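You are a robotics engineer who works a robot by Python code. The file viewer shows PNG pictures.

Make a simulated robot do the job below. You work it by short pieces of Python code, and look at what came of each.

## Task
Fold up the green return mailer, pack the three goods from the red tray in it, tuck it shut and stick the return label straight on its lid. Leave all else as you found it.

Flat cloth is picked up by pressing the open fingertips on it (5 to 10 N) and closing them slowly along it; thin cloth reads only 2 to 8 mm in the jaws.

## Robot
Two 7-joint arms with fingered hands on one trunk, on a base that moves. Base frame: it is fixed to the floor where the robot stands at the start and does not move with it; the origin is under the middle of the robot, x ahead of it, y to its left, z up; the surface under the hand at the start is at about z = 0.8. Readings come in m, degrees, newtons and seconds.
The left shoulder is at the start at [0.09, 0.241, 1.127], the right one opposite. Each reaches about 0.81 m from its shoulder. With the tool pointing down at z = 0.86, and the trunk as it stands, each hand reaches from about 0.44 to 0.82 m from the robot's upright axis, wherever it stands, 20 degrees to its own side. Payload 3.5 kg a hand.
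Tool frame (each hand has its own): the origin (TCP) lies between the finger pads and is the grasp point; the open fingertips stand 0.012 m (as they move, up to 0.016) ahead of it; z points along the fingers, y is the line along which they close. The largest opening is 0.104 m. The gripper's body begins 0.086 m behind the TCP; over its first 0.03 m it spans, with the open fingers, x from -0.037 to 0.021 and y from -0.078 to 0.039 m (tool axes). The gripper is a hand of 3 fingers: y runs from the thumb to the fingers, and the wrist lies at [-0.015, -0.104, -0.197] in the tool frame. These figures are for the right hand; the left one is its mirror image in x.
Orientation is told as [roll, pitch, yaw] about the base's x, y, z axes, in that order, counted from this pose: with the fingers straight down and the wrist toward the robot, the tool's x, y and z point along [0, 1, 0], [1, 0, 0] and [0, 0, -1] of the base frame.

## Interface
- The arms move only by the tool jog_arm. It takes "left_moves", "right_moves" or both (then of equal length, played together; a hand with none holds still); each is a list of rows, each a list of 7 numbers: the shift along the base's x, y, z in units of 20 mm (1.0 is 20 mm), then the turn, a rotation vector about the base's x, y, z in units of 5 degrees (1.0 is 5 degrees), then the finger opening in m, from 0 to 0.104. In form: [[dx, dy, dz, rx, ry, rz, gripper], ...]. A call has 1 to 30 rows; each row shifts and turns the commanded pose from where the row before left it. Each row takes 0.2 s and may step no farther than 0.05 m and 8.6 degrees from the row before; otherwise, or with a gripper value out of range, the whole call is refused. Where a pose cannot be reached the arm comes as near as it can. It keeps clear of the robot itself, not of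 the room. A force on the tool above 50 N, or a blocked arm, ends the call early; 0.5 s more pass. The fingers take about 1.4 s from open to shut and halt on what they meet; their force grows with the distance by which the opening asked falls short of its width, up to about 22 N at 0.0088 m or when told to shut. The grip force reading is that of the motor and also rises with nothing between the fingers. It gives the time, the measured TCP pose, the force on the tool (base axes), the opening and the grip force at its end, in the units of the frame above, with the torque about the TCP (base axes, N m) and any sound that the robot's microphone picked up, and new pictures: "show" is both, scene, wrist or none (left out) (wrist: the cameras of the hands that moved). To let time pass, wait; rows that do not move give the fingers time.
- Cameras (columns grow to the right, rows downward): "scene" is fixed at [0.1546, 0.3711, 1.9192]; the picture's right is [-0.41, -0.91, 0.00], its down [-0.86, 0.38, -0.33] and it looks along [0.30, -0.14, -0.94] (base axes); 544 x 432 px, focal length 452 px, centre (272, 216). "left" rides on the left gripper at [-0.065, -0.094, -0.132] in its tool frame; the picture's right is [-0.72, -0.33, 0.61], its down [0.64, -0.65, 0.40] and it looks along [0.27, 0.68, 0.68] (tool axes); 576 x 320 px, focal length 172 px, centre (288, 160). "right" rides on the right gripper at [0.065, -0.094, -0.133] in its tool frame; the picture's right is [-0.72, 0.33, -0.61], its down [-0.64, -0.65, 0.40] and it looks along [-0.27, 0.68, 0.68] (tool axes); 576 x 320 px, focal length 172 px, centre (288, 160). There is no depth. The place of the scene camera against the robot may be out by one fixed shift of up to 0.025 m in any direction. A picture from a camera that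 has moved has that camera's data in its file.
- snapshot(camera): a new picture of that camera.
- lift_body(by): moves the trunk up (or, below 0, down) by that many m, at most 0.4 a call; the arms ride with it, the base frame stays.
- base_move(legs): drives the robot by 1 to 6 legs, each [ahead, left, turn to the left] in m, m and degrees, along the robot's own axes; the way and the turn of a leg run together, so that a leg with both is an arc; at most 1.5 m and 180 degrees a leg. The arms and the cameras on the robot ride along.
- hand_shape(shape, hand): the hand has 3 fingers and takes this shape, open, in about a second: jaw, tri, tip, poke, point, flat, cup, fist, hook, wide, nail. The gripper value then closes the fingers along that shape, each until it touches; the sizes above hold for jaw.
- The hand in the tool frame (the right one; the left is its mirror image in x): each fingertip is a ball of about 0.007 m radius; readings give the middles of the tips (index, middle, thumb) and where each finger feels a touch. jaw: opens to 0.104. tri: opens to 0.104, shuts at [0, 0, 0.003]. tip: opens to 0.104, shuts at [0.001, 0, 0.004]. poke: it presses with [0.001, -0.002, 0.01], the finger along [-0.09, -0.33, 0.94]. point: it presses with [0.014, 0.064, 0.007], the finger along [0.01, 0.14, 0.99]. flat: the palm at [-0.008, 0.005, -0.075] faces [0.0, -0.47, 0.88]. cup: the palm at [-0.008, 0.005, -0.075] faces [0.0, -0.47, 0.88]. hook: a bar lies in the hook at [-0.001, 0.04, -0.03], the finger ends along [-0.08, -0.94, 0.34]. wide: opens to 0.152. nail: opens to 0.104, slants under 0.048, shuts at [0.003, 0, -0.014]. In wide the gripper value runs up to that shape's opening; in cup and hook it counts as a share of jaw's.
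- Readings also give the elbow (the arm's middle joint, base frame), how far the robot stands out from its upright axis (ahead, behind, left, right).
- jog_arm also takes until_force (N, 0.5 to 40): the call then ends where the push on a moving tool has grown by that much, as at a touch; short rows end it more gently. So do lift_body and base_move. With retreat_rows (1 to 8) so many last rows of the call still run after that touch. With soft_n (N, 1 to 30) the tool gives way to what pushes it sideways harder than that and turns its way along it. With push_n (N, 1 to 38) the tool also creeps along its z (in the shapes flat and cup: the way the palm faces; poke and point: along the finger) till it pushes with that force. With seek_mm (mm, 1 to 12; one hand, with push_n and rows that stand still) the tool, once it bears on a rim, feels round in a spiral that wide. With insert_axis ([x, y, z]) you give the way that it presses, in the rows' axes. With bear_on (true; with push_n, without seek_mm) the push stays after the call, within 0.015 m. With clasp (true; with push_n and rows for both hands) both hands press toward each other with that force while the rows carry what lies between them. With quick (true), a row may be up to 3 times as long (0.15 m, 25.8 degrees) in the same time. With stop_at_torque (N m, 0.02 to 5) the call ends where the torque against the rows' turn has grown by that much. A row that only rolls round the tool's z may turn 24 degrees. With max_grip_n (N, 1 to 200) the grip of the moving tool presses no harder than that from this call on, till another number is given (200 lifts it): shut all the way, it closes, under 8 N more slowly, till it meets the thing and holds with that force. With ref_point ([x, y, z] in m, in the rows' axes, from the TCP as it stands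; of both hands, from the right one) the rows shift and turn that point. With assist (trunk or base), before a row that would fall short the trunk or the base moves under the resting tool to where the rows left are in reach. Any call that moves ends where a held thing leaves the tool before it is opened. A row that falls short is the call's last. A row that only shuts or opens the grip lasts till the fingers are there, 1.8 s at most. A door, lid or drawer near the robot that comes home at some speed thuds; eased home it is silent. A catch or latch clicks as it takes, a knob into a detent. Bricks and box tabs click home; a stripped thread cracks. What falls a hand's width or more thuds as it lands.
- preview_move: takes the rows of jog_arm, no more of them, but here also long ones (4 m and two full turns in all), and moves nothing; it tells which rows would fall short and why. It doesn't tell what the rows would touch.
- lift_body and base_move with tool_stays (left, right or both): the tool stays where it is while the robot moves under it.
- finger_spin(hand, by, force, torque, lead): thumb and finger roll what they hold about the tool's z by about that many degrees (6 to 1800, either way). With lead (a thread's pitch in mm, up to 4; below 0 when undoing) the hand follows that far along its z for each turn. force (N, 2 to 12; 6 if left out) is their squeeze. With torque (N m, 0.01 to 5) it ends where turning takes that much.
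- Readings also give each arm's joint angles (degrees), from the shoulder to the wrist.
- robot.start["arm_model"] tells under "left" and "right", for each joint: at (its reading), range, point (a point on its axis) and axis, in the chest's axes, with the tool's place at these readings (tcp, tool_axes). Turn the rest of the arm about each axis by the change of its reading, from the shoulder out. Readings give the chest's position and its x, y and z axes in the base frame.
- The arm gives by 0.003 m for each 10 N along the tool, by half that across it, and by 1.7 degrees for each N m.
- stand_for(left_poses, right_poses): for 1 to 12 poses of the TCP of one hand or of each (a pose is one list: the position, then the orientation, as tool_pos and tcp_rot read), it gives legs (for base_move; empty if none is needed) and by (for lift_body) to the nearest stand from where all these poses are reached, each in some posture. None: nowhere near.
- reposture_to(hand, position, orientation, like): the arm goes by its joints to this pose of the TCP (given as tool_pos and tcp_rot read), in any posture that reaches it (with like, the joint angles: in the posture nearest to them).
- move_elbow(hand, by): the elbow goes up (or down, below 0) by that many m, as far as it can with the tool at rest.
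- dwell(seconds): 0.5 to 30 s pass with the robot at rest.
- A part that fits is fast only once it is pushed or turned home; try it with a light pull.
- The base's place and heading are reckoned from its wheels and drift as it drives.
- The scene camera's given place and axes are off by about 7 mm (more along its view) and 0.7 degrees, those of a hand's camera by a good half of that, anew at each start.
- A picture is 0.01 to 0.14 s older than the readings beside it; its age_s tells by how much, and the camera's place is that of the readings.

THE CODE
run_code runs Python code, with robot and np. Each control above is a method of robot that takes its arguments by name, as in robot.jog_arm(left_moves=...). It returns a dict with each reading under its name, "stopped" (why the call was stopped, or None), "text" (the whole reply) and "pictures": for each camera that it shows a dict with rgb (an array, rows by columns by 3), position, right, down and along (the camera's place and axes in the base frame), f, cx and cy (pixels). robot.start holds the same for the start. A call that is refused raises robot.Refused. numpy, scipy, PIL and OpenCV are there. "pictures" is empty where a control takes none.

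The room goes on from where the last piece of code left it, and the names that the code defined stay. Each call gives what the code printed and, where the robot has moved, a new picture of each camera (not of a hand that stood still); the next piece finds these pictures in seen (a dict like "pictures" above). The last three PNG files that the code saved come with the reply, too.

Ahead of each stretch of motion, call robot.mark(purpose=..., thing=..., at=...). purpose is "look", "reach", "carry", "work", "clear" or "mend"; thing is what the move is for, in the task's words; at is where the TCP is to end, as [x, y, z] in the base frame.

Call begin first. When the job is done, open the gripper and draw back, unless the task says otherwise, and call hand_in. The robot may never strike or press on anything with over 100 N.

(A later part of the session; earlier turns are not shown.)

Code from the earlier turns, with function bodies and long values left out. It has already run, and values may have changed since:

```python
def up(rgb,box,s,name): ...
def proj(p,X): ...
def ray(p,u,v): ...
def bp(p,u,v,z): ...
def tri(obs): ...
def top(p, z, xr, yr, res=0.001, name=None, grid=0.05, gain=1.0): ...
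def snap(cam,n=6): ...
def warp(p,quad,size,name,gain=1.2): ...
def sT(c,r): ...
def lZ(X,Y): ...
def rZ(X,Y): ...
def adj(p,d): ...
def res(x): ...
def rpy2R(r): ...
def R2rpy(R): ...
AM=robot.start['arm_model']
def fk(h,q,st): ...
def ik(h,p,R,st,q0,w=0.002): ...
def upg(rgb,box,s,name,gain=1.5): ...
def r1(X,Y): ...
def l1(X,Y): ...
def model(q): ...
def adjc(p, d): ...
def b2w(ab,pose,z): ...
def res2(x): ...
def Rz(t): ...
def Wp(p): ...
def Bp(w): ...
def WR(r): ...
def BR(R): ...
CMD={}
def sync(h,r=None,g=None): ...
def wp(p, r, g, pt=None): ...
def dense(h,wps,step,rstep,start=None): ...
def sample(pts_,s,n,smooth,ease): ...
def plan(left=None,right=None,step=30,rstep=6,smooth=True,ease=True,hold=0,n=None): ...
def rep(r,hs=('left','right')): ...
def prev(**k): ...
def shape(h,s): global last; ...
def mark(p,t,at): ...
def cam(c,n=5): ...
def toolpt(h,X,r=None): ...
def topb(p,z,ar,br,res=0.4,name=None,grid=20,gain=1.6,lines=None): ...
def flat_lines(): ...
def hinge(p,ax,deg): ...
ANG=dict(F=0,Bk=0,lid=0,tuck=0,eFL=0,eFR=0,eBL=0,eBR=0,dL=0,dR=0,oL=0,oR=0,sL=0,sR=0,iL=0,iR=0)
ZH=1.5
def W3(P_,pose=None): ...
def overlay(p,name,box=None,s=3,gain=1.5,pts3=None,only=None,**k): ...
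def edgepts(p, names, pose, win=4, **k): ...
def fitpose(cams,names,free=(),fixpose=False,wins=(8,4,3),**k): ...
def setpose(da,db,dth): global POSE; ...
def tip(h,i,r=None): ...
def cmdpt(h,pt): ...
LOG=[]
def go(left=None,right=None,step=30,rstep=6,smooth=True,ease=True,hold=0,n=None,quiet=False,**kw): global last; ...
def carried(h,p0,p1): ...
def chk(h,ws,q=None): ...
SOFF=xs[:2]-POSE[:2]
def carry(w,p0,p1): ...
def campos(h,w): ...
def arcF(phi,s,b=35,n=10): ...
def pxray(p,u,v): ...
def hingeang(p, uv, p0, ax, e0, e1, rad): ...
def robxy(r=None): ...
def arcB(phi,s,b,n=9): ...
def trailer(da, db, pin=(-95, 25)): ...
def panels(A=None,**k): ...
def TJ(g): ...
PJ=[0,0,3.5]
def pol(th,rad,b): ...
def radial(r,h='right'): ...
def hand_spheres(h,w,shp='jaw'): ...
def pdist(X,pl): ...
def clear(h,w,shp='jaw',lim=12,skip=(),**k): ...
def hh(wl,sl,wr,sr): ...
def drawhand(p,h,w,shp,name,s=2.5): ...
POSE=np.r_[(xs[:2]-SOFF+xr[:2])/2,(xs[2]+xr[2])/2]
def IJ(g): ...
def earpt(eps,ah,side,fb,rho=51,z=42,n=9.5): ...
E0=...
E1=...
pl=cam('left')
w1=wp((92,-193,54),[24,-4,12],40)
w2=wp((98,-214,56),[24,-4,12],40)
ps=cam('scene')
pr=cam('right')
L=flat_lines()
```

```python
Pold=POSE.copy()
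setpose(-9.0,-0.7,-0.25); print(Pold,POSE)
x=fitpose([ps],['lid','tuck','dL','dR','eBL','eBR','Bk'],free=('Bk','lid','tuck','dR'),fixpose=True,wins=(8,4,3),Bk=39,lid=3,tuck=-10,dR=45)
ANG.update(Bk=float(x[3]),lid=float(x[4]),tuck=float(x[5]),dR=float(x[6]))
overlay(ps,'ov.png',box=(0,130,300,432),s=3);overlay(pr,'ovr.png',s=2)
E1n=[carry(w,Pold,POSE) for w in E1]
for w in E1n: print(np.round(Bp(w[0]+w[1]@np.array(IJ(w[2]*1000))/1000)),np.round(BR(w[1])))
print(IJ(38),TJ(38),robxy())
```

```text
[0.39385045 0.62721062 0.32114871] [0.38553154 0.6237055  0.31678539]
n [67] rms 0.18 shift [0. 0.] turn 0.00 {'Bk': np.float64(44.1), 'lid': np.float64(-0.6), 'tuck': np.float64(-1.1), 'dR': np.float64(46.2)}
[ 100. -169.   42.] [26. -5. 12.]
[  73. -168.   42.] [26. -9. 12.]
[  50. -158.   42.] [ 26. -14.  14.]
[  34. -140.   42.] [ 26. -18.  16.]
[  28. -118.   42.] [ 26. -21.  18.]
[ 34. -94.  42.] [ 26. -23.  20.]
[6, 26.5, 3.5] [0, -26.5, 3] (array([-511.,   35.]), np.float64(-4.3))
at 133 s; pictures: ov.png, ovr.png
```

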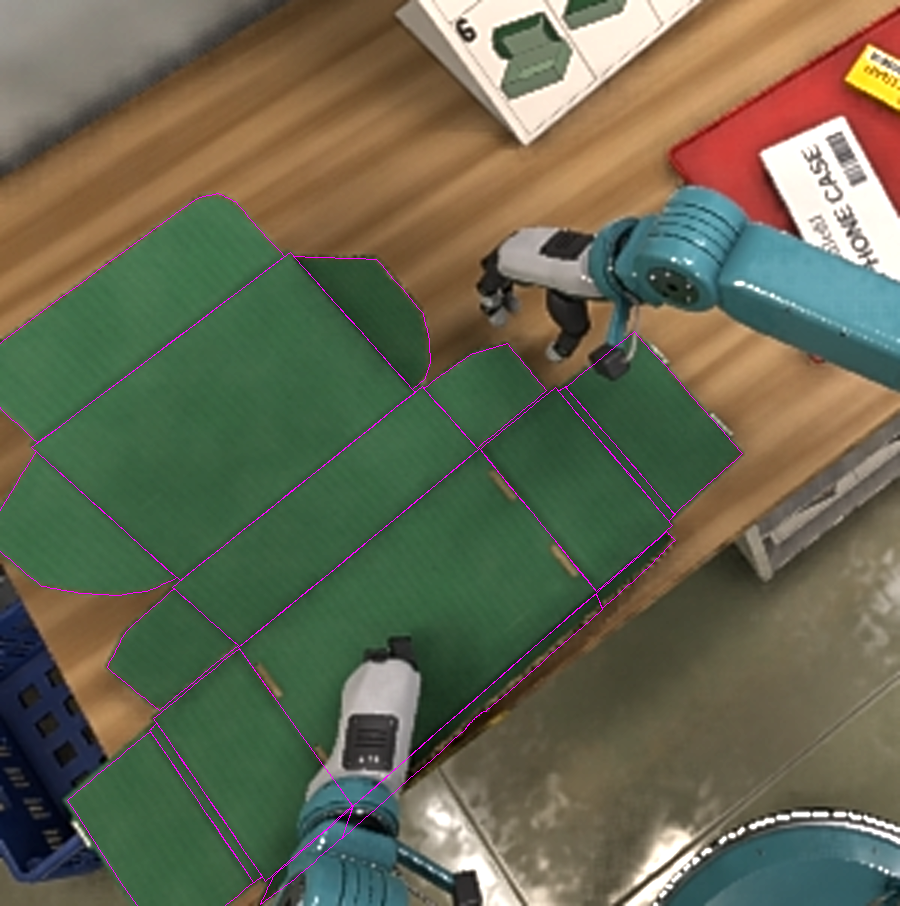

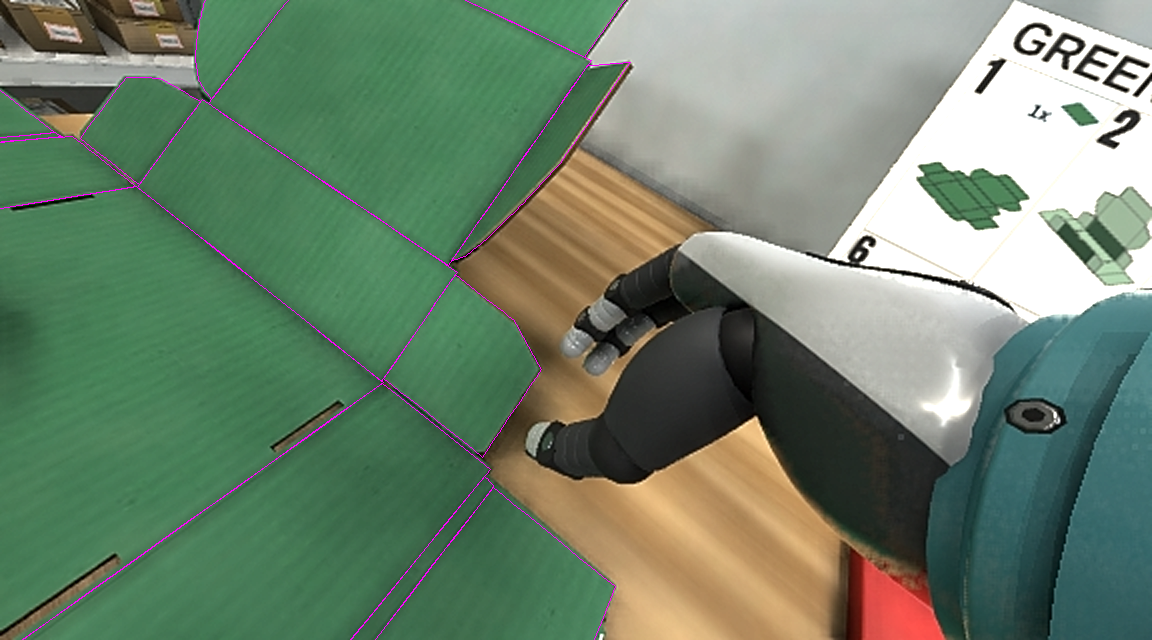

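```python
g=46
A0=[wp((147,-196,50),[22,4,12],g,IJ(g)),wp((144,-172,33),[22,9,12],g,IJ(g))]
A1=[wp((122,-168,34),[22,8,12],g,IJ(g)),wp((100,-167,39),[24,0,12],g,IJ(g)),wp((73,-167,43),[26,-8,12],g,IJ(g)),wp((52,-157,45),[26,-14,14],g,IJ(g)),
    wp((38,-139,46),[26,-18,16],g,IJ(g)),wp((34,-116,46),[24,-21,18],g,IJ(g)),wp((41,-92,46),[20,-23,20],g,IJ(g))]
chk('right',A0+A1)
for w in A0: print(clear('right',w))
for w,(bk,e) in zip(A1,[(52,0),(65,5),(68,25),(68,50),(65,75),(60,100),(55,122)]): print(bk,e,clear('right',w,Bk=bk,eBR=e),clear('right',w,Bk=75,skip=('eBR',)),hh(CMD['left'],'nail',w,'jaw'))
```

```text
right [ 119. -209.   53.] [22.  4. 12.] q [ 76.  38. -62.  70.  81. -57.  15.] err 0.0 elbow [-220. -397.  231.] wrist [  47. -314.  237.]
right [ 116. -185.   39.] [22.  9. 12.] q [ 77.  33. -65.  66.  80. -60.  18.] err 0.0 elbow [-205. -376.  230.] wrist [  61. -287.  230.]
right [  94. -181.   39.] [22.  8. 12.] q [ 75.  38. -65.  76.  78. -59.  23.] err 0.0 elbow [-221. -395.  226.] wrist [  35. -283.  229.]
right [  72. -180.   40.] [24.  0. 12.] q [ 69.  46. -63.  89.  74. -49.  28.] err 0.0 elbow [-257. -426.  214.] wrist [ -11. -294.  214.]
right [  45. -180.   39.] [26. -8. 12.] q [ 61.  53. -61. 100.  68. -38.  31.] err 0.0 elbow [-296. -452.  207.] wrist [ -59. -304.  194.]
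right [  25. -171.   38.] [ 26. -14.  14.] q [ 55.  56. -60. 107.  62. -31.  33.] err 0.0 elbow [-318. -461.  202.] wrist [ -89. -302.  178.]
right [  12. -154.   37.] [ 26. -18.  16.] q [ 51.  56. -58. 110.  56. -27.  35.] err 0.0 elbow [-328. -461.  193.] wrist [-107. -292.  167.]
right [   9. -131.   36.] [ 24. -21.  18.] q [ 48.  53. -56. 112.  48. -28.  38.] err 0.0 elbow [-327. -451.  177.] wrist [-114. -270.  161.]
right [  17. -108.   35.] [ 20. -23.  20.] q [ 48.  48. -56. 112.  38. -32.  41.] err 0.0 elbow [-315. -434.  162.] wrist [-112. -242.  160.]
{}
{}
52 0 {'eBR': (4, 21)} {} 198
65 5 {'eBR': (-1, 23)} {} 190
68 25 {'eBR': (-7, 23)} {} 185
68 50 {'eBR': (-5, 23)} {} 168
65 75 {'eBR': (-3, 23)} {} 146
60 100 {'eBR': (0, 23), 'oR': (11, 43)} {'oR': (11, 43)} 123
55 122 {'base': (9, 43), 'eBR': (-1, 23), 'oR': (9, 43)} {'base': (9, 43), 'oR': (9, 43)} 104
at 133 s; pictures: none, as the robot has not moved
```

```python
mark('reach','back right ear of the mailer',A0[-1])
r=go(right=A0,step=16,quiet=None)
if not r['stopped'] and np.linalg.norm(r['right_contact_force'])<4:
    mark('work','fold the back right ear in',A1[-1])
    r=go(right=A1,step=14)
ps=cam('scene');pr=cam('right')
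upg(ps['rgb'],(0,130,300,432),3,'s.png',1.5);upg(pr['rgb'],(0,0,576,320),2,'r.png',1.5)
```

```text
t 134.4 stopped: None
  right tcp [ 117.1 -184.3   37.9] rot [21.9  8.9 12. ] F [-0.4 -0.1 -1.2] T [ 0.02 -0.02  0.  ] w 0.0434 gf 0.0 cmd-err [-1.  -0.6  0.9]
     tips [[144.1, -172.0, 31.4], [147.1, -186.3, 25.6], [86.2, -190.0, 40.4]] elbow [-206. -375.  228.] q [77.0, 32.9, -64.0, 66.1, 79.6, -60.1, 17.5]
  > left_still pressing with: 16
  > left_touch: [[-0.0061, -0.0015, -0.0109], -, [-0.004, -0.0044, -0.0127]]
  > right joints allow a turn about the tool's z of: [90.0, -40.0]
t 137.3 stopped: None
  left tcp [-28.3  52.4  -3.2] rot [ 19.9 -12.  -48.2] F [ 1.   1.2 17.9] T [-0.07  0.16  0.  ] w 0.0005 gf 4.2 cmd-err [ 3.3 -1.  -0.4]
     tips [[-34.7, 44.6, 9.4], [-45.5, 56.1, 50.0], [-39.4, 55.0, 10.6]] elbow [-247.  384.   99.] q [41.9, 29.8, -60.9, 123.1, 4.8, -71.3, 23.7]
  right tcp [  15.2 -106.9   36. ] rot [ 19.9 -23.2  19.6] F [-0.7 -0.8 -0.4] T [ 0.   -0.02 -0.03] w 0.0449 gf 0.1 cmd-err [ 1.3 -1.3 -0.8]
     tips [[39.6, -91.4, 45.7], [47.2, -104.4, 41.2], [-11.3, -115.4, 21.4]] elbow [-315. -434.  160.] q [47.4, 48.6, -55.8, 112.9, 37.1, -31.7, 41.9]
  > left_still pressing with: 16
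  > left_touch: [[-0.0057, -0.0014, -0.0107], -, [-0.004, -0.0039, -0.0122]]
  > right_touch: [[0.01, 0.0313, 0.0113], -, -]
  > right joints allow a turn about the tool's z of: [140.0, -10.0]
at 137 s; pictures: scene, right, s.png, r.png
```

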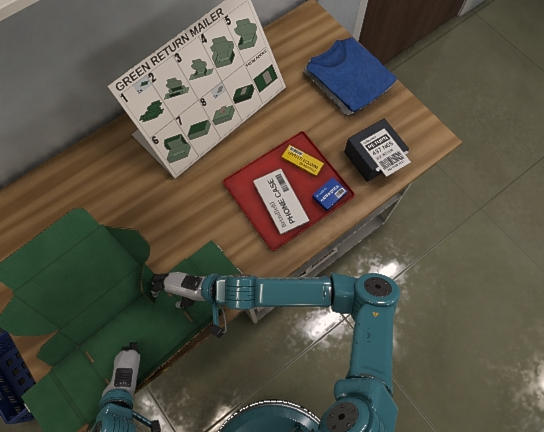

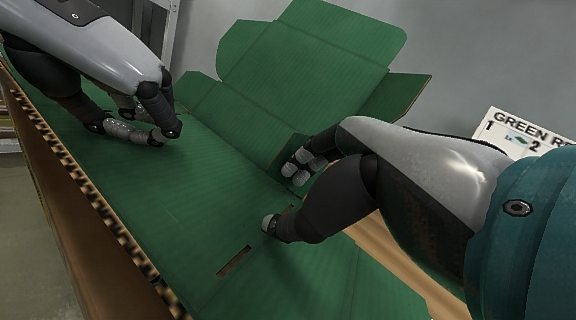

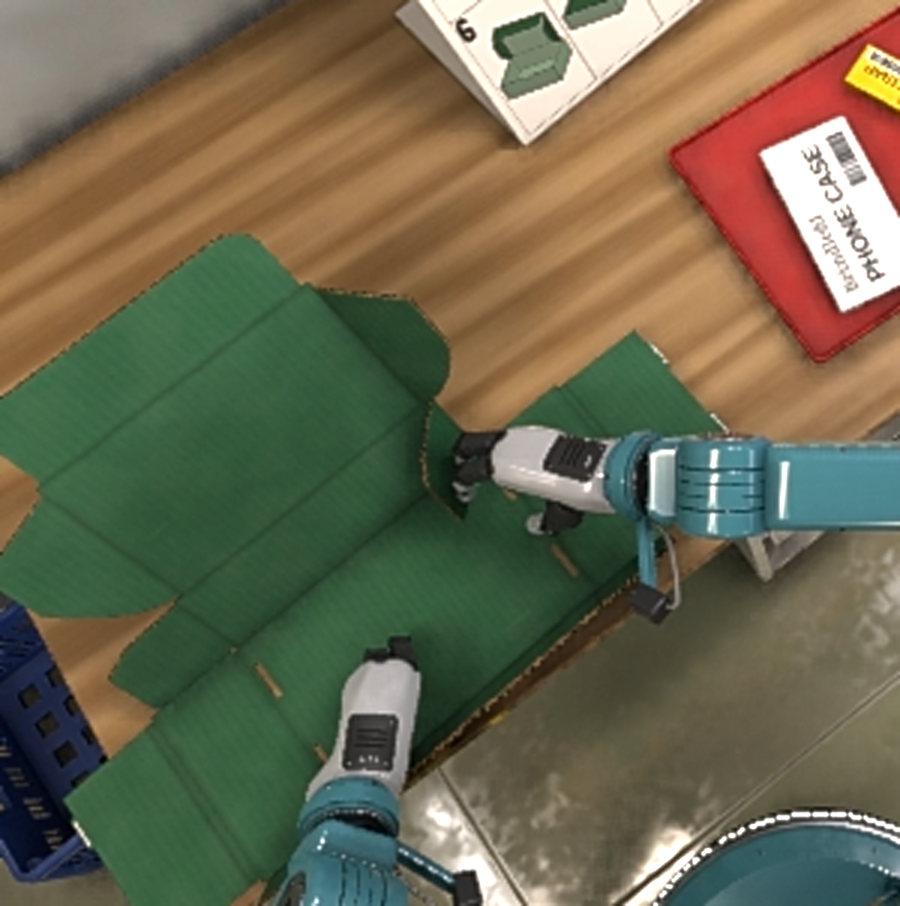

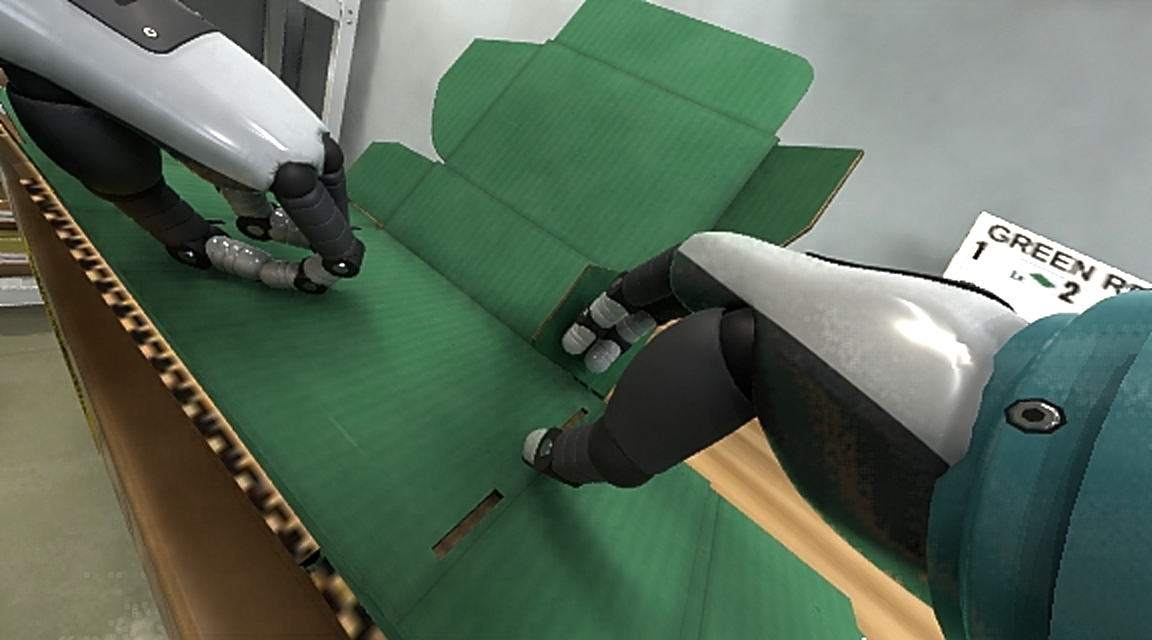

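```python
x=fitpose([ps],['lid','tuck','dL','dR','eBL','Bk','iR','oR'],free=('Bk',),fixpose=False,wins=(10,6,4,3),Bk=58,lid=0,tuck=0,dR=46)
ANG.update(Bk=float(x[3]),lid=0,tuck=0,dR=46,eBR=127)
overlay(pr,'ovr.png',s=2)
def earP(W,eps,s,rho,side=-1,fb=1,n=0):
    W=np.radians(W);e=np.radians(eps);u=np.array([fb*np.cos(W),0,np.sin(W)]);nn=np.array([-fb*np.sin(W),0,np.cos(W)]);o=np.array([0,side,0.])
    d=np.cos(e)*o+np.sin(e)*nn;m=-np.sin(e)*o+np.cos(e)*nn
    return np.array([fb*78,side*118,1.5])+s*u+rho*d+n*m,m,d
print(earP(57,66,18,55),earP(90,125,12,55))
print(robot.start['arm_model']['right'][0].keys() if isinstance(robot.start['arm_model']['right'],list) else robot.start['arm_model']['right'].keys())
print(PJ)
for o in ([-10,-12,100],[-20,-12,100],[-30,-12,100],[-20,-12,90],[-10,-12,90]):
    w=wp(earP(57,66,18,55)[0],o,40,PJ);chk('right',[w]);print(clear('right',w,Bk=57,eBR=66))
for o in ([-5,-5,55],[-15,-5,55],[-25,-5,55],[-15,0,60]):
    w=wp(earP(90,125,10,55)[0],o,3,PJ);chk('right',[w]);print(clear('right',w,Bk=90,eBR=125,lim=20),hh(CMD['left'],'nail',w,'jaw'))
```

```text
n [93] rms 0.37 shift [ 0.6 -0.4] turn 0.28 {'Bk': np.float64(60.7)}
(array([  45.6644998 , -140.37051537,   43.96145863]), array([-0.34111805,  0.91354546,  0.22152465]), array([-0.76616369, -0.40673664,  0.49755252])) (array([ 32.94663756, -86.453296  ,  13.5       ]), array([ 5.73576436e-01,  8.19152044e-01, -3.51214273e-17]), array([-8.19152044e-01,  5.73576436e-01,  5.01585965e-17]))
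dict_keys(['at', 'range', 'point', 'axis', 'slides', 'tcp', 'tool_axes'])
[0, 0, 3.5]
right [  45. -141.   47.] [-10. -12. 100.] q [ 79.  36. -72.  69. 119. -68. -86.] err 0.0 elbow [-210. -385.  237.] wrist [  51. -285.  218.]
{}
right [  45. -141.   47.] [-20. -12. 100.] q [ 91.  43. -95.  81. 135. -47. -97.] err 0.0 elbow [-223. -417.  281.] wrist [  17. -290.  212.]
{}
right [  44. -141.   47.] [-30. -12. 100.] q [ 77.  48. -78.  90. 119. -42. -94.] err 0.0 elbow [-254. -435.  240.] wrist [ -16. -293.  200.]
{}
right [  44. -141.   47.] [-20. -12.  90.] q [ 76.  46. -75.  89. 111. -45. -75.] err 0.0 elbow [-247. -427.  238.] wrist [  -9. -283.  212.]
{}
right [  45. -141.   47.] [-10. -12.  90.] q [ 76.  40. -70.  78. 113. -59. -74.] err 0.0 elbow [-227. -404.  231.] wrist [  26. -284.  218.]
{}
right [ 33. -87.  15.] [-5. -5. 55.] q [ 68.  36. -68.  98.  62. -52.  -4.] err 0.0 elbow [-233. -386.  194.] wrist [ -39. -185.  203.]
{'base': (0, 43), 'Bk': (12, 27), 'lid': (15, 10), 'eBR': (-1, 43), 'dR': (10, 2), 'oR': (17, 43), 'table': (3, 43)} 74
right [ 32. -86.  15.] [-15.  -5.  55.] q [ 69.  37. -73. 105.  46. -52.   5.] err 0.0 elbow [-233. -390.  197.] wrist [ -67. -164.  199.]
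{'base': (0, 43), 'Bk': (17, 27), 'eBR': (-1, 43), 'oR': (17, 43), 'table': (3, 43)} 68
right [ 32. -86.  15.] [-25.  -5.  55.] q [ 67.  36. -74. 110.  30. -56.  11.] err 0.0 elbow [-236. -385.  187.] wrist [ -94. -144.  190.]
{'base': (-1, 23), 'F': (11, 3), 'eFR': (16, 3), 'eBR': (-1, 43), 'oR': (17, 43), 'table': (2, 23)} 60
right [ 32. -86.  15.] [-15.   0.  60.] q [ 71.  35. -73. 101.  53. -56.  -4.] err 0.0 elbow [-222. -380.  203.] wrist [ -52. -158.  209.]
{'base': (-1, 23), 'Bk': (18, 27), 'eBR': (-1, 43), 'oR': (17, 43), 'table': (2, 23)} 64
at 137 s; pictures: ovr.png
```

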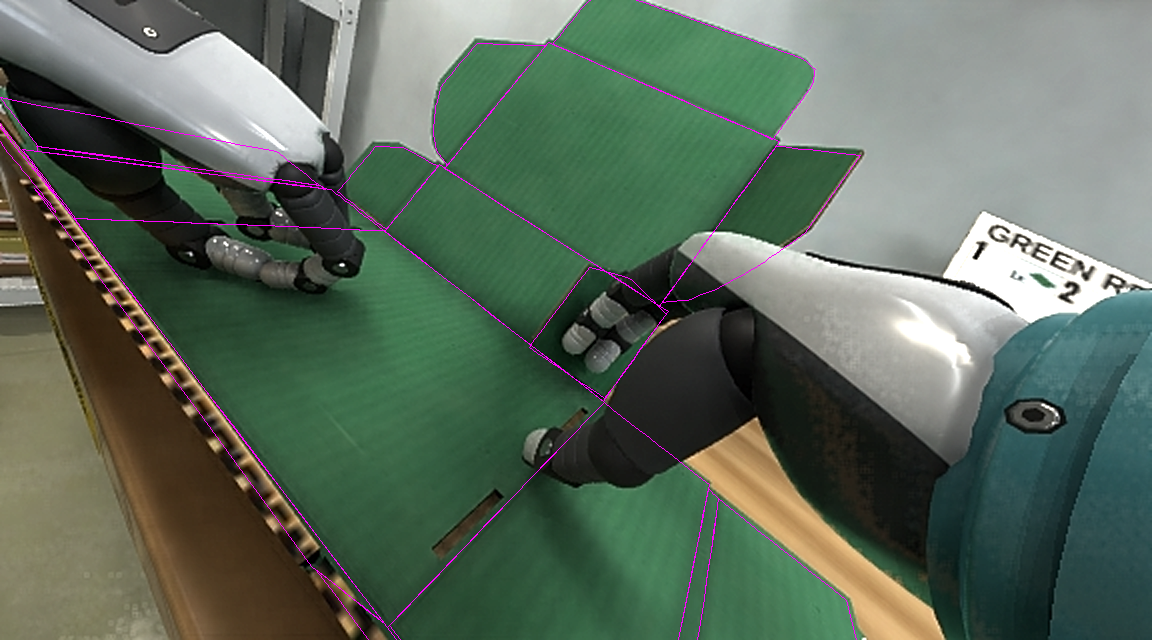

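```python
print(np.array(AM['right']['range']))
B0=[wp((29,-112,46),[13,-22,35],48,IJ(48)),wp((8,-121,46),[-5,-18,60],50,IJ(50)),wp((2,-117,49),[-22,-12,88],50,IJ(50))]
chk('right',B0)
for w in B0: print(clear('right',w,Bk=58,eBR=66,lim=15))
prev(right=B0+[wp(earP(58,66,18,55)[0],[-20,-12,92],30,PJ),wp(earP(75,95,15,55)[0],[-18,-8,75],3,PJ),wp(earP(90,125,12,55)[0],[-15,-3,57],3,PJ)],step=25,rstep=7)
```

```text
[[ -66.  170.]
 [ -23.  147.]
 [-147.  147.]
 [   2.  144.]
 [-164.  164.]
 [-115.  115.]
 [-172.  172.]]
right [   8. -135.   36.] [ 13. -22.  35.] q [ 56.  54. -62. 108.  68. -28.   8.] err 0.0 elbow [-312. -454.  196.] wrist [ -95. -279.  172.]
right [  -3. -152.   40.] [ -5. -18.  60.] q [ 61.  56. -64. 108.  85. -35. -27.] err 0.0 elbow [-307. -460.  214.] wrist [ -85. -290.  196.]
right [   5. -150.   48.] [-22. -12.  88.] q [ 63.  52. -61. 103.  97. -46. -65.] err 0.0 elbow [-290. -448.  211.] wrist [ -60. -289.  210.]
{'eBR': (5, 27), 'oR': (10, 43), 'table': (13, 43)}
{'eBR': (9, 32)}
{}
17 rows: every row is in reach
right fingertips at the last pose, as now bent (base frame): [[0.445, 0.583, 0.811], [0.462, 0.578, 0.816], [0.435, 0.522, 0.811]]
at 137 s; pictures: scene
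```

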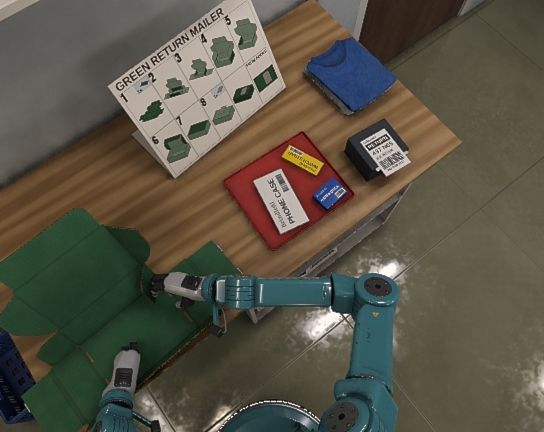

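```python
mark('reach','pinch the back right ear',B0[-1])
r=go(right=B0,step=20,rstep=6.5,quiet=None)
ps=cam('scene');pr=cam('right')
x=fitpose([ps],['lid','tuck','dL','dR','eBL','Bk','iR','oR'],free=('Bk',),fixpose=True,wins=(10,6,4,3))
ANG.update(Bk=float(x[3]),eBR=66)
overlay(ps,'ov.png',box=(0,130,300,432),s=3);overlay(pr,'ovr.png',s=2)
```

```text
t 140.0 stopped: None
  right tcp [   4.3 -150.    47.5] rot [-22.2 -12.2  87.9] F [ 0.5 -0.1  0.5] T [-0.   -0.01 -0.01] w 0.0492 gf 0.0 cmd-err [ 0.8 -0.1  0.1]
     tips [[2.1, -117.6, 48.5], [16.5, -119.2, 55.2], [4.2, -181.4, 37.2]] elbow [-281. -458.  236.] q [72.3, 54.6, -74.0, 103.0, 102.6, -38.9, -66.3]
  > left_still pressing with: 16
  > left_touch: [[-0.0063, -0.0013, -0.0113], -, [-0.0047, -0.0044, -0.0119]]
  > right_touch: [-, [-0.0126, 0.0385, 0.007], -]
  > right joints allow a turn about the tool's z of: [20.0, -210.0]
n [91] rms 0.53 shift [0. 0.] turn 0.00 {'Bk': np.float64(55.3)}
at 140 s; pictures: scene, right, ov.png, ovr.png
```

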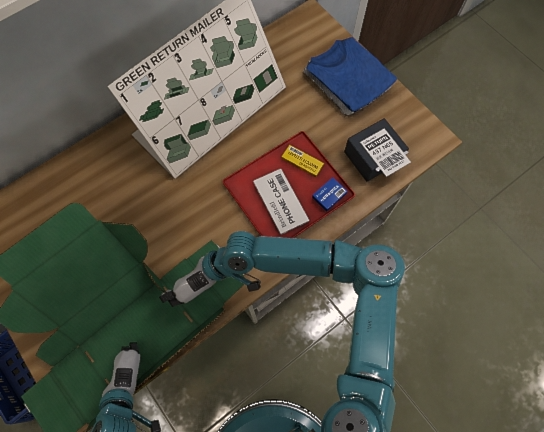

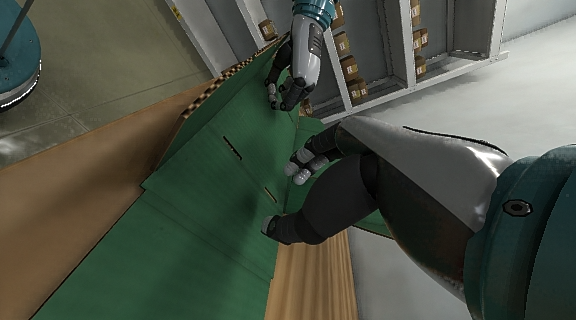

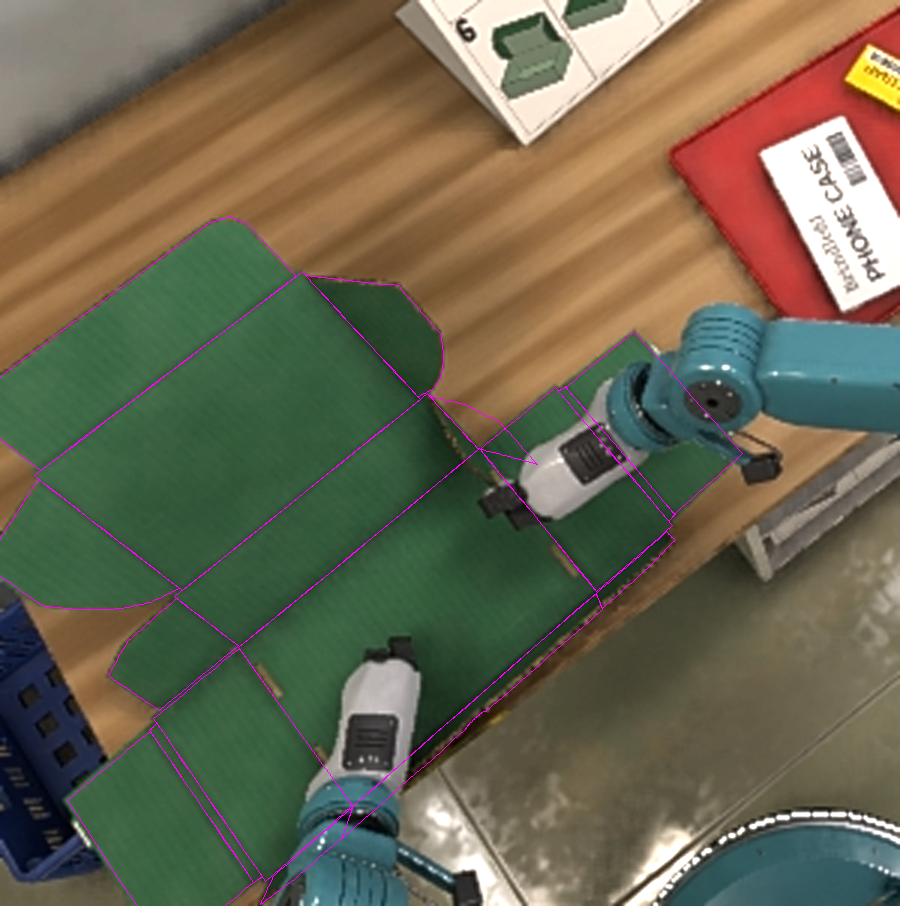

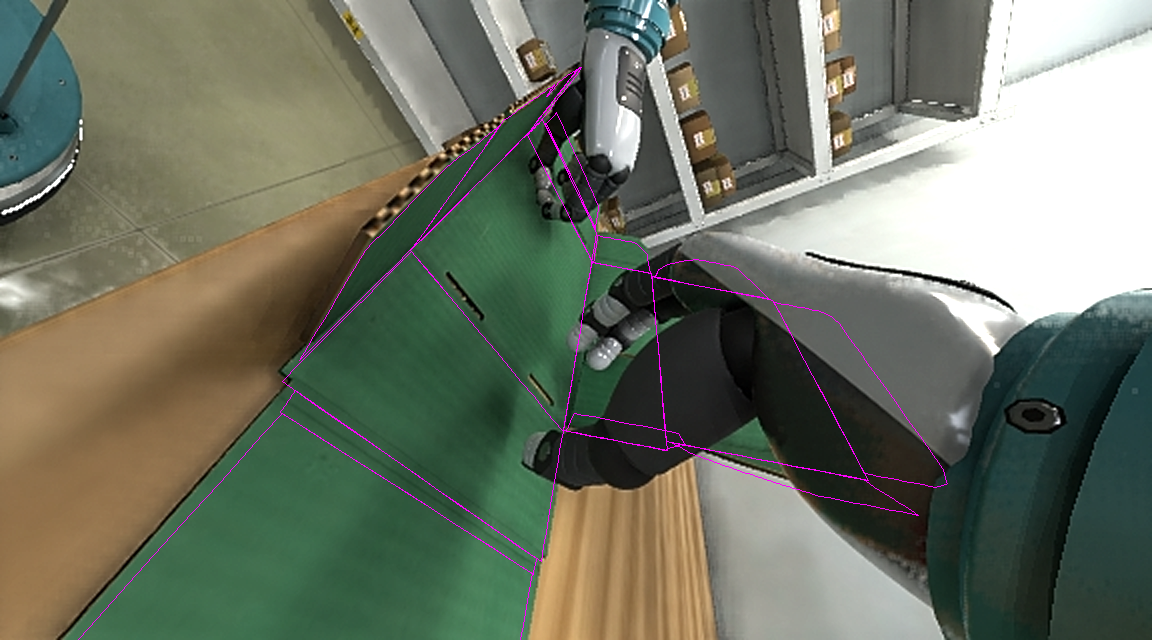

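```python
w=wp((-11,-117,49),[-22,-12,88],50,IJ(50))
mark('reach','pinch the back right ear',w)
r=go(right=[w],step=7,quiet=None)
ps=cam('scene');pr=cam('right')
x=fitpose([ps],['lid','tuck','dL','dR','eBL','Bk','iR','oR'],free=('Bk',),fixpose=False,wins=(10,6,4,3))
ANG.update(Bk=float(x[3]),eBR=66)
overlay(ps,'ov.png',box=(100,220,240,340),s=7);overlay(pr,'ovr.png',box=(180,80,420,280),s=4.5,gain=2)
```

```text
t 140.7 stopped: None
  right tcp [  -8.  -149.7   46.8] rot [-22.1 -12.2  87.8] F [-0.1  0.3  0.2] T [-0.01  0.01  0.01] w 0.0491 gf 0.2 cmd-err [ 0.1 -0.4  0.8]
     tips [[-10.1, -117.2, 47.8], [4.4, -118.9, 54.5], [-8.1, -181.1, 36.5]] elbow [-289. -462.  245.] q [72.9, 56.7, -76.2, 106.2, 102.1, -36.8, -65.0]
  > left_still pressing with: 16
  > left_touch: [[-0.0055, -0.0008, -0.0114], -, [-0.0039, -0.0038, -0.0117]]
  > right joints allow a turn about the tool's z of: [20.0, -210.0]
n [88] rms 0.66 shift [ 0.1 -0. ] turn 0.13 {'Bk': np.float64(54.9)}
at 141 s; pictures: scene, right, ov.png, ovr.png
```

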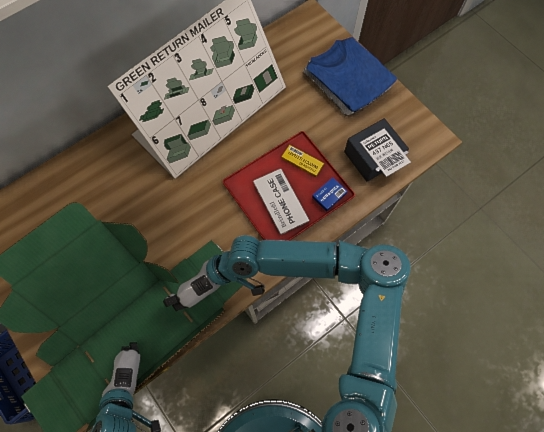

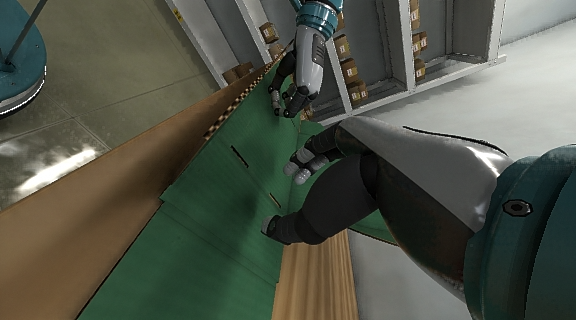

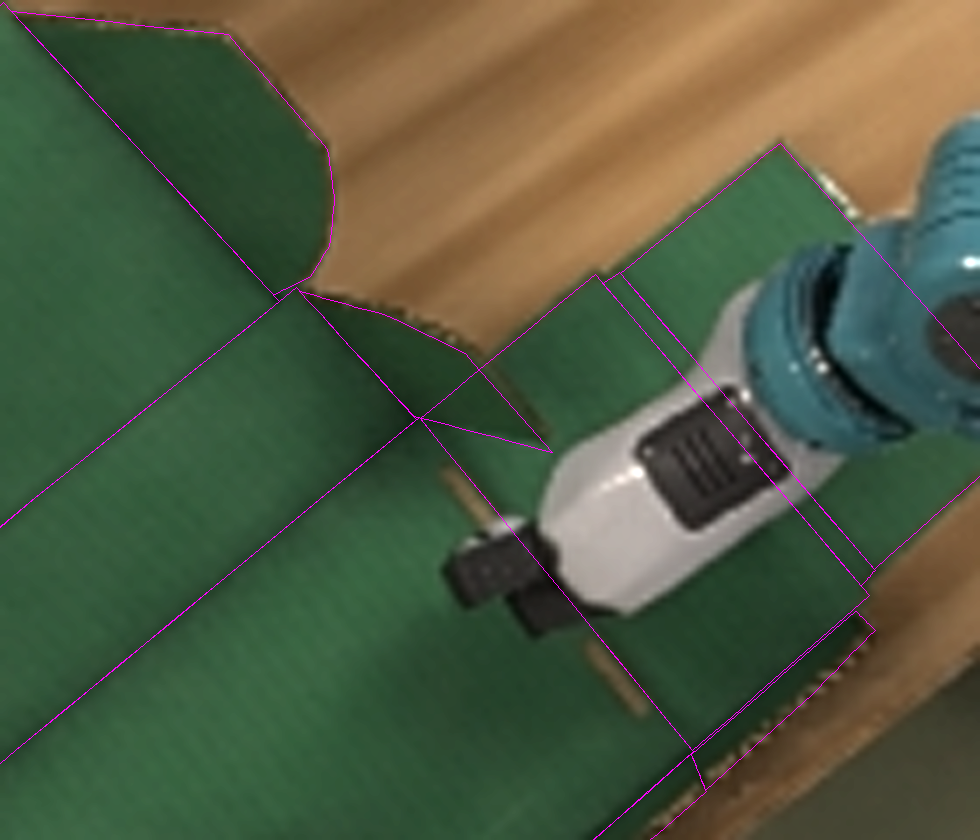

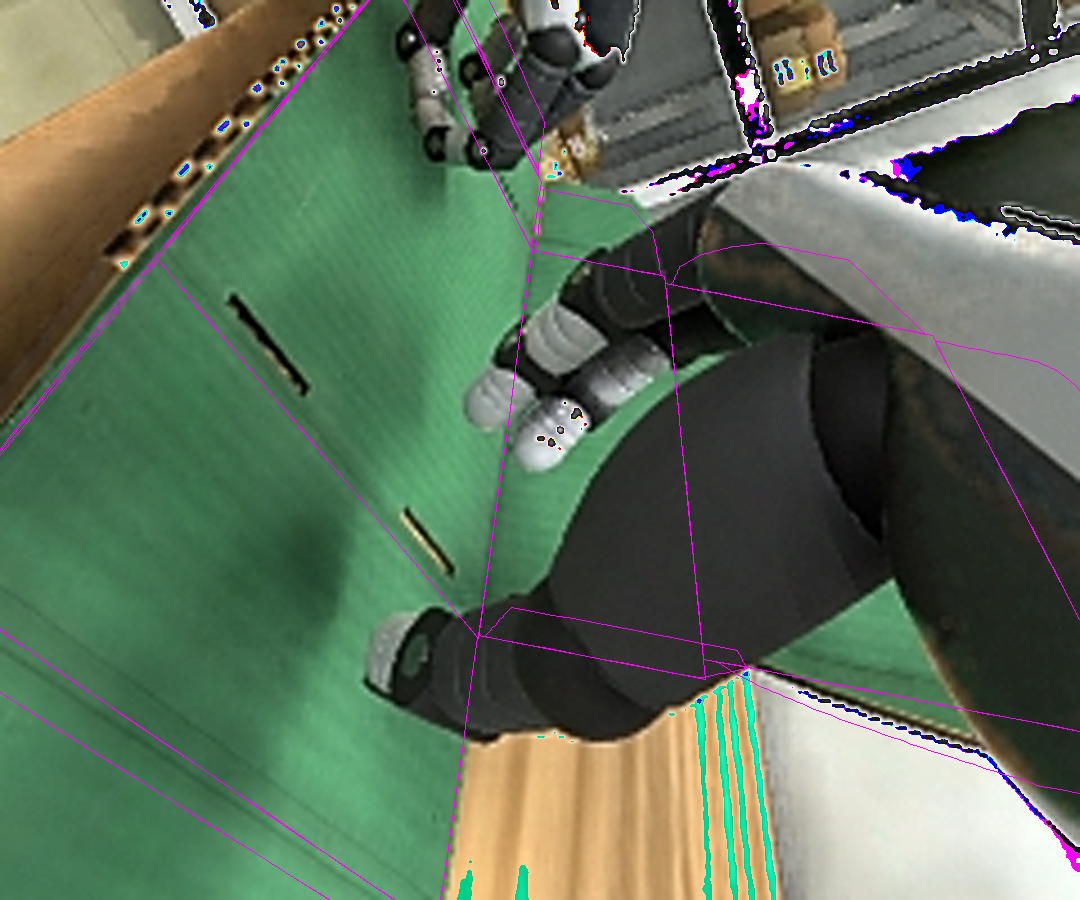

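```python
ANG.update(eBR=63)
p0=earP(55,63,18,54)[0];print(p0)
B1=[wp(p0+[-28,-5,1],[-21,-12,92],42,PJ),wp(p0,[-20,-12,97],26,PJ)]
for w in B1: print(clear('right',w,lim=15))
mark('reach','pinch the back right ear',B1[-1])
r=go(right=B1,step=16,quiet=True);print(r['stopped'],r['right_contact_force'])
r=go(right=[wp(p0,[-20,-12,97],0,PJ)],n=1,max_grip_n=10,quiet=None)
ps=cam('scene');pr=cam('right')
overlay(ps,'ov.png',box=(100,220,240,340),s=7);overlay(pr,'ovr.png',box=(180,80,420,280),s=4.5,gain=1.8)
```

```text
[  48.9114058  -142.51548699   43.84199553]
{'eBR': (15, 43)}
{'eBR': (8, 32)}
None [0.4, -0.9, 0.2]
t 144.4 stopped: None
  right tcp [  47.3 -142.1   46.4] rot [-20.2 -12.1  97.2] F [ 0.2  0.8 -0.2] T [0.03 0.01 0.07] w 0.0028 gf 10.5 cmd-err [ 0.6 -1.2  0.7]
     tips [[41.5, -137.9, 42.3], [58.1, -132.9, 48.0], [48.7, -150.2, 42.1]] elbow [-238. -415.  229.] q [74.9, 42.8, -70.8, 82.2, 114.6, -54.1, -85.2]
  > left_mean force: [1.59, 1.53, 17.82]
  > left_still pressing with: 16
  > left_touch: [[-0.0058, -0.0013, -0.0105], -, [-0.0036, -0.0037, -0.0124]]
  > right_mean force: [0.21, 0.22, 0.15]
  > right_touch: [[0.0052, -0.0005, 0.0045], [-0.0117, 0.0028, 0.005], [0.0014, -0.0037, 0.0001]]
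  > right joints allow a turn about the tool's z of: [30.0, -130.0]
at 144 s; pictures: scene, right, ov.png, ovr.png
```

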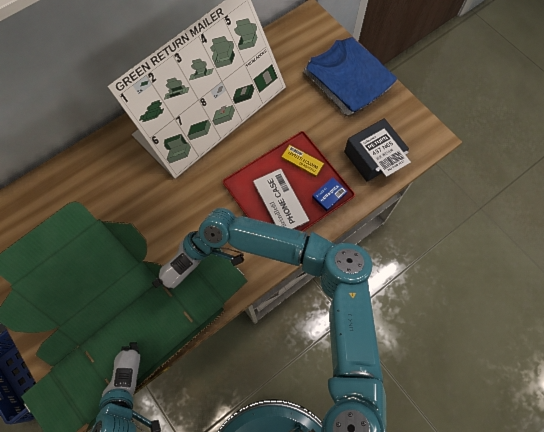

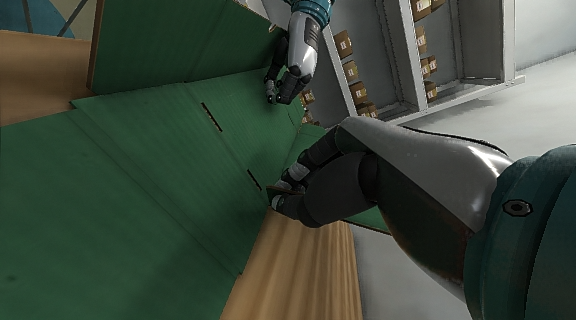

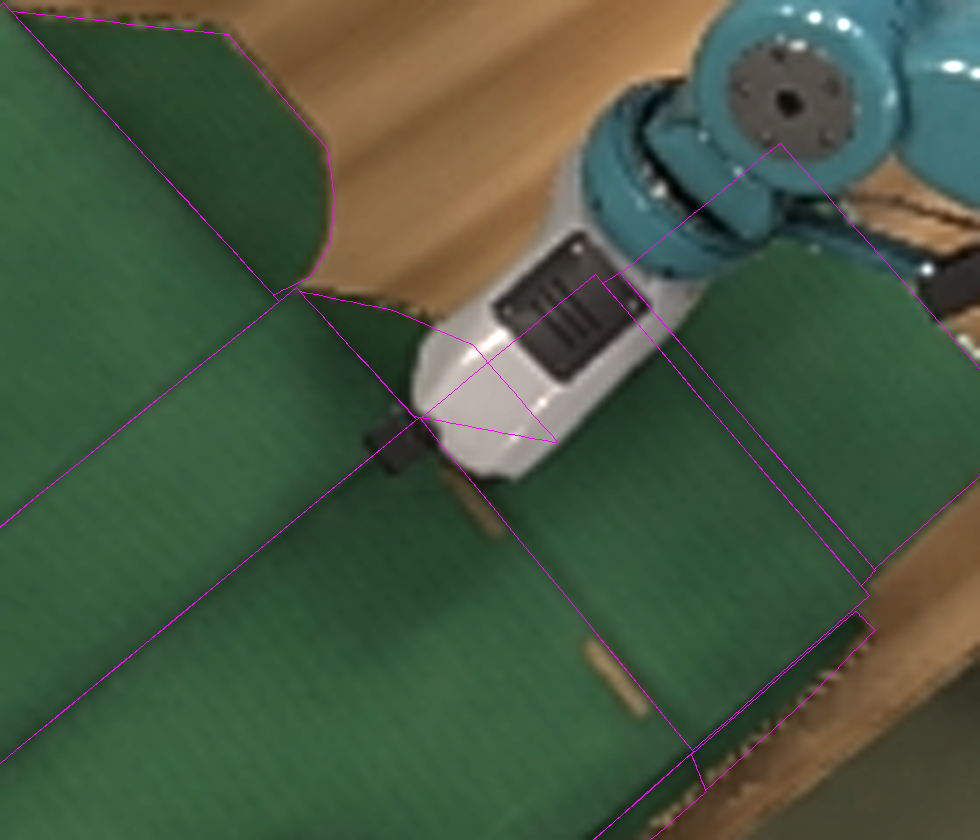

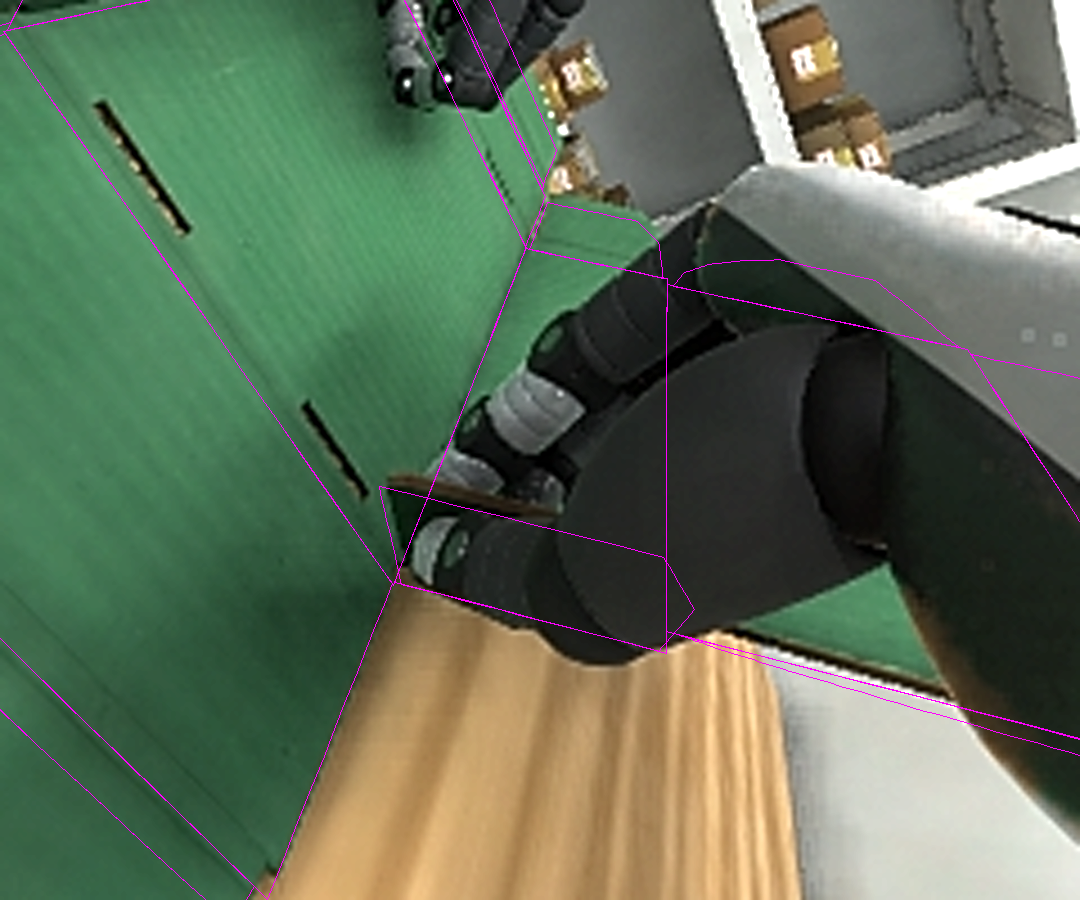

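```python
B2=[]
for t in (0.25,0.5,0.75,1):
    B2.append(wp(earP(55+33*t,63+60*t,17,54)[0],[-20+1*t,-12+9*t,97-44*t],0,PJ))
for w,t in zip(B2,(0.25,0.5,0.75,1)): print(np.round(Bp(w[0])),clear('right',w,Bk=55+33*t,eBR=63+60*t,lim=15,skip=('eBR',)))
mark('work','stand the back wall up by its ear',B2[-1])
r=go(right=B2,step=12,rstep=5)
ps=cam('scene');pr=cam('right')
x=fitpose([ps],['lid','tuck','dL','dR','eBL','Bk','iR','oR'],free=('Bk',),fixpose=False,wins=(10,6,4,3),Bk=87)
ANG.update(Bk=float(x[3]),eBR=123)
overlay(ps,'ov.png',box=(0,130,300,432),s=3);overlay(pr,'ovr.png',s=2,gain=1.8)
```

```text
[  37. -130.   44.] {}
[  31. -115.   38.] {}
[  29. -101.   31.] {}
[ 32. -88.  23.] {'base': (8, 23), 'table': (11, 23)}
t 146.7 stopped: None
  left tcp [-28.4  52.5  -3.2] rot [ 20.  -12.  -48.2] F [ 2.6  2.  17.2] T [-0.06  0.25  0.02] w 0.0005 gf 3.8 cmd-err [ 3.4 -1.  -0.4]
     tips [[-34.8, 44.6, 9.4], [-45.6, 56.0, 50.0], [-39.5, 55.0, 10.6]] elbow [-244.  383.   97.] q [42.0, 29.8, -60.8, 123.2, 4.9, -71.4, 23.7]
  right tcp [ 32.1 -87.8  23.7] rot [-19.   -3.2  52.7] F [ 1.8 -0.7  2.4] T [-0.04 -0.03  0.03] w 0.0027 gf 10.0 cmd-err [ 0.2 -0.3 -0.3]
     tips [[32.2, -81.7, 18.0], [45.1, -90.1, 24.7], [27.1, -94.9, 20.7]] elbow [-218. -392.  222.] q [76.4, 37.1, -81.4, 107.8, 40.5, -54.8, 15.7]
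  > left_still pressing with: 16
  > left_touch: [[-0.0063, -0.0019, -0.0107], -, [-0.0039, -0.0041, -0.0116]]
  > right_touch: [[0.0065, -0.0008, 0.0028], [-0.0112, 0.0013, 0.0026], [0.0011, -0.0037, 0.0021]]
  > right joints allow a turn about the tool's z of: [130.0, -180.0]
n [90] rms 0.63 shift [ 0.7 -0.2] turn 0.16 {'Bk': np.float64(87.4)}
at 147 s; pictures: scene, right, ov.png, ovr.png
```

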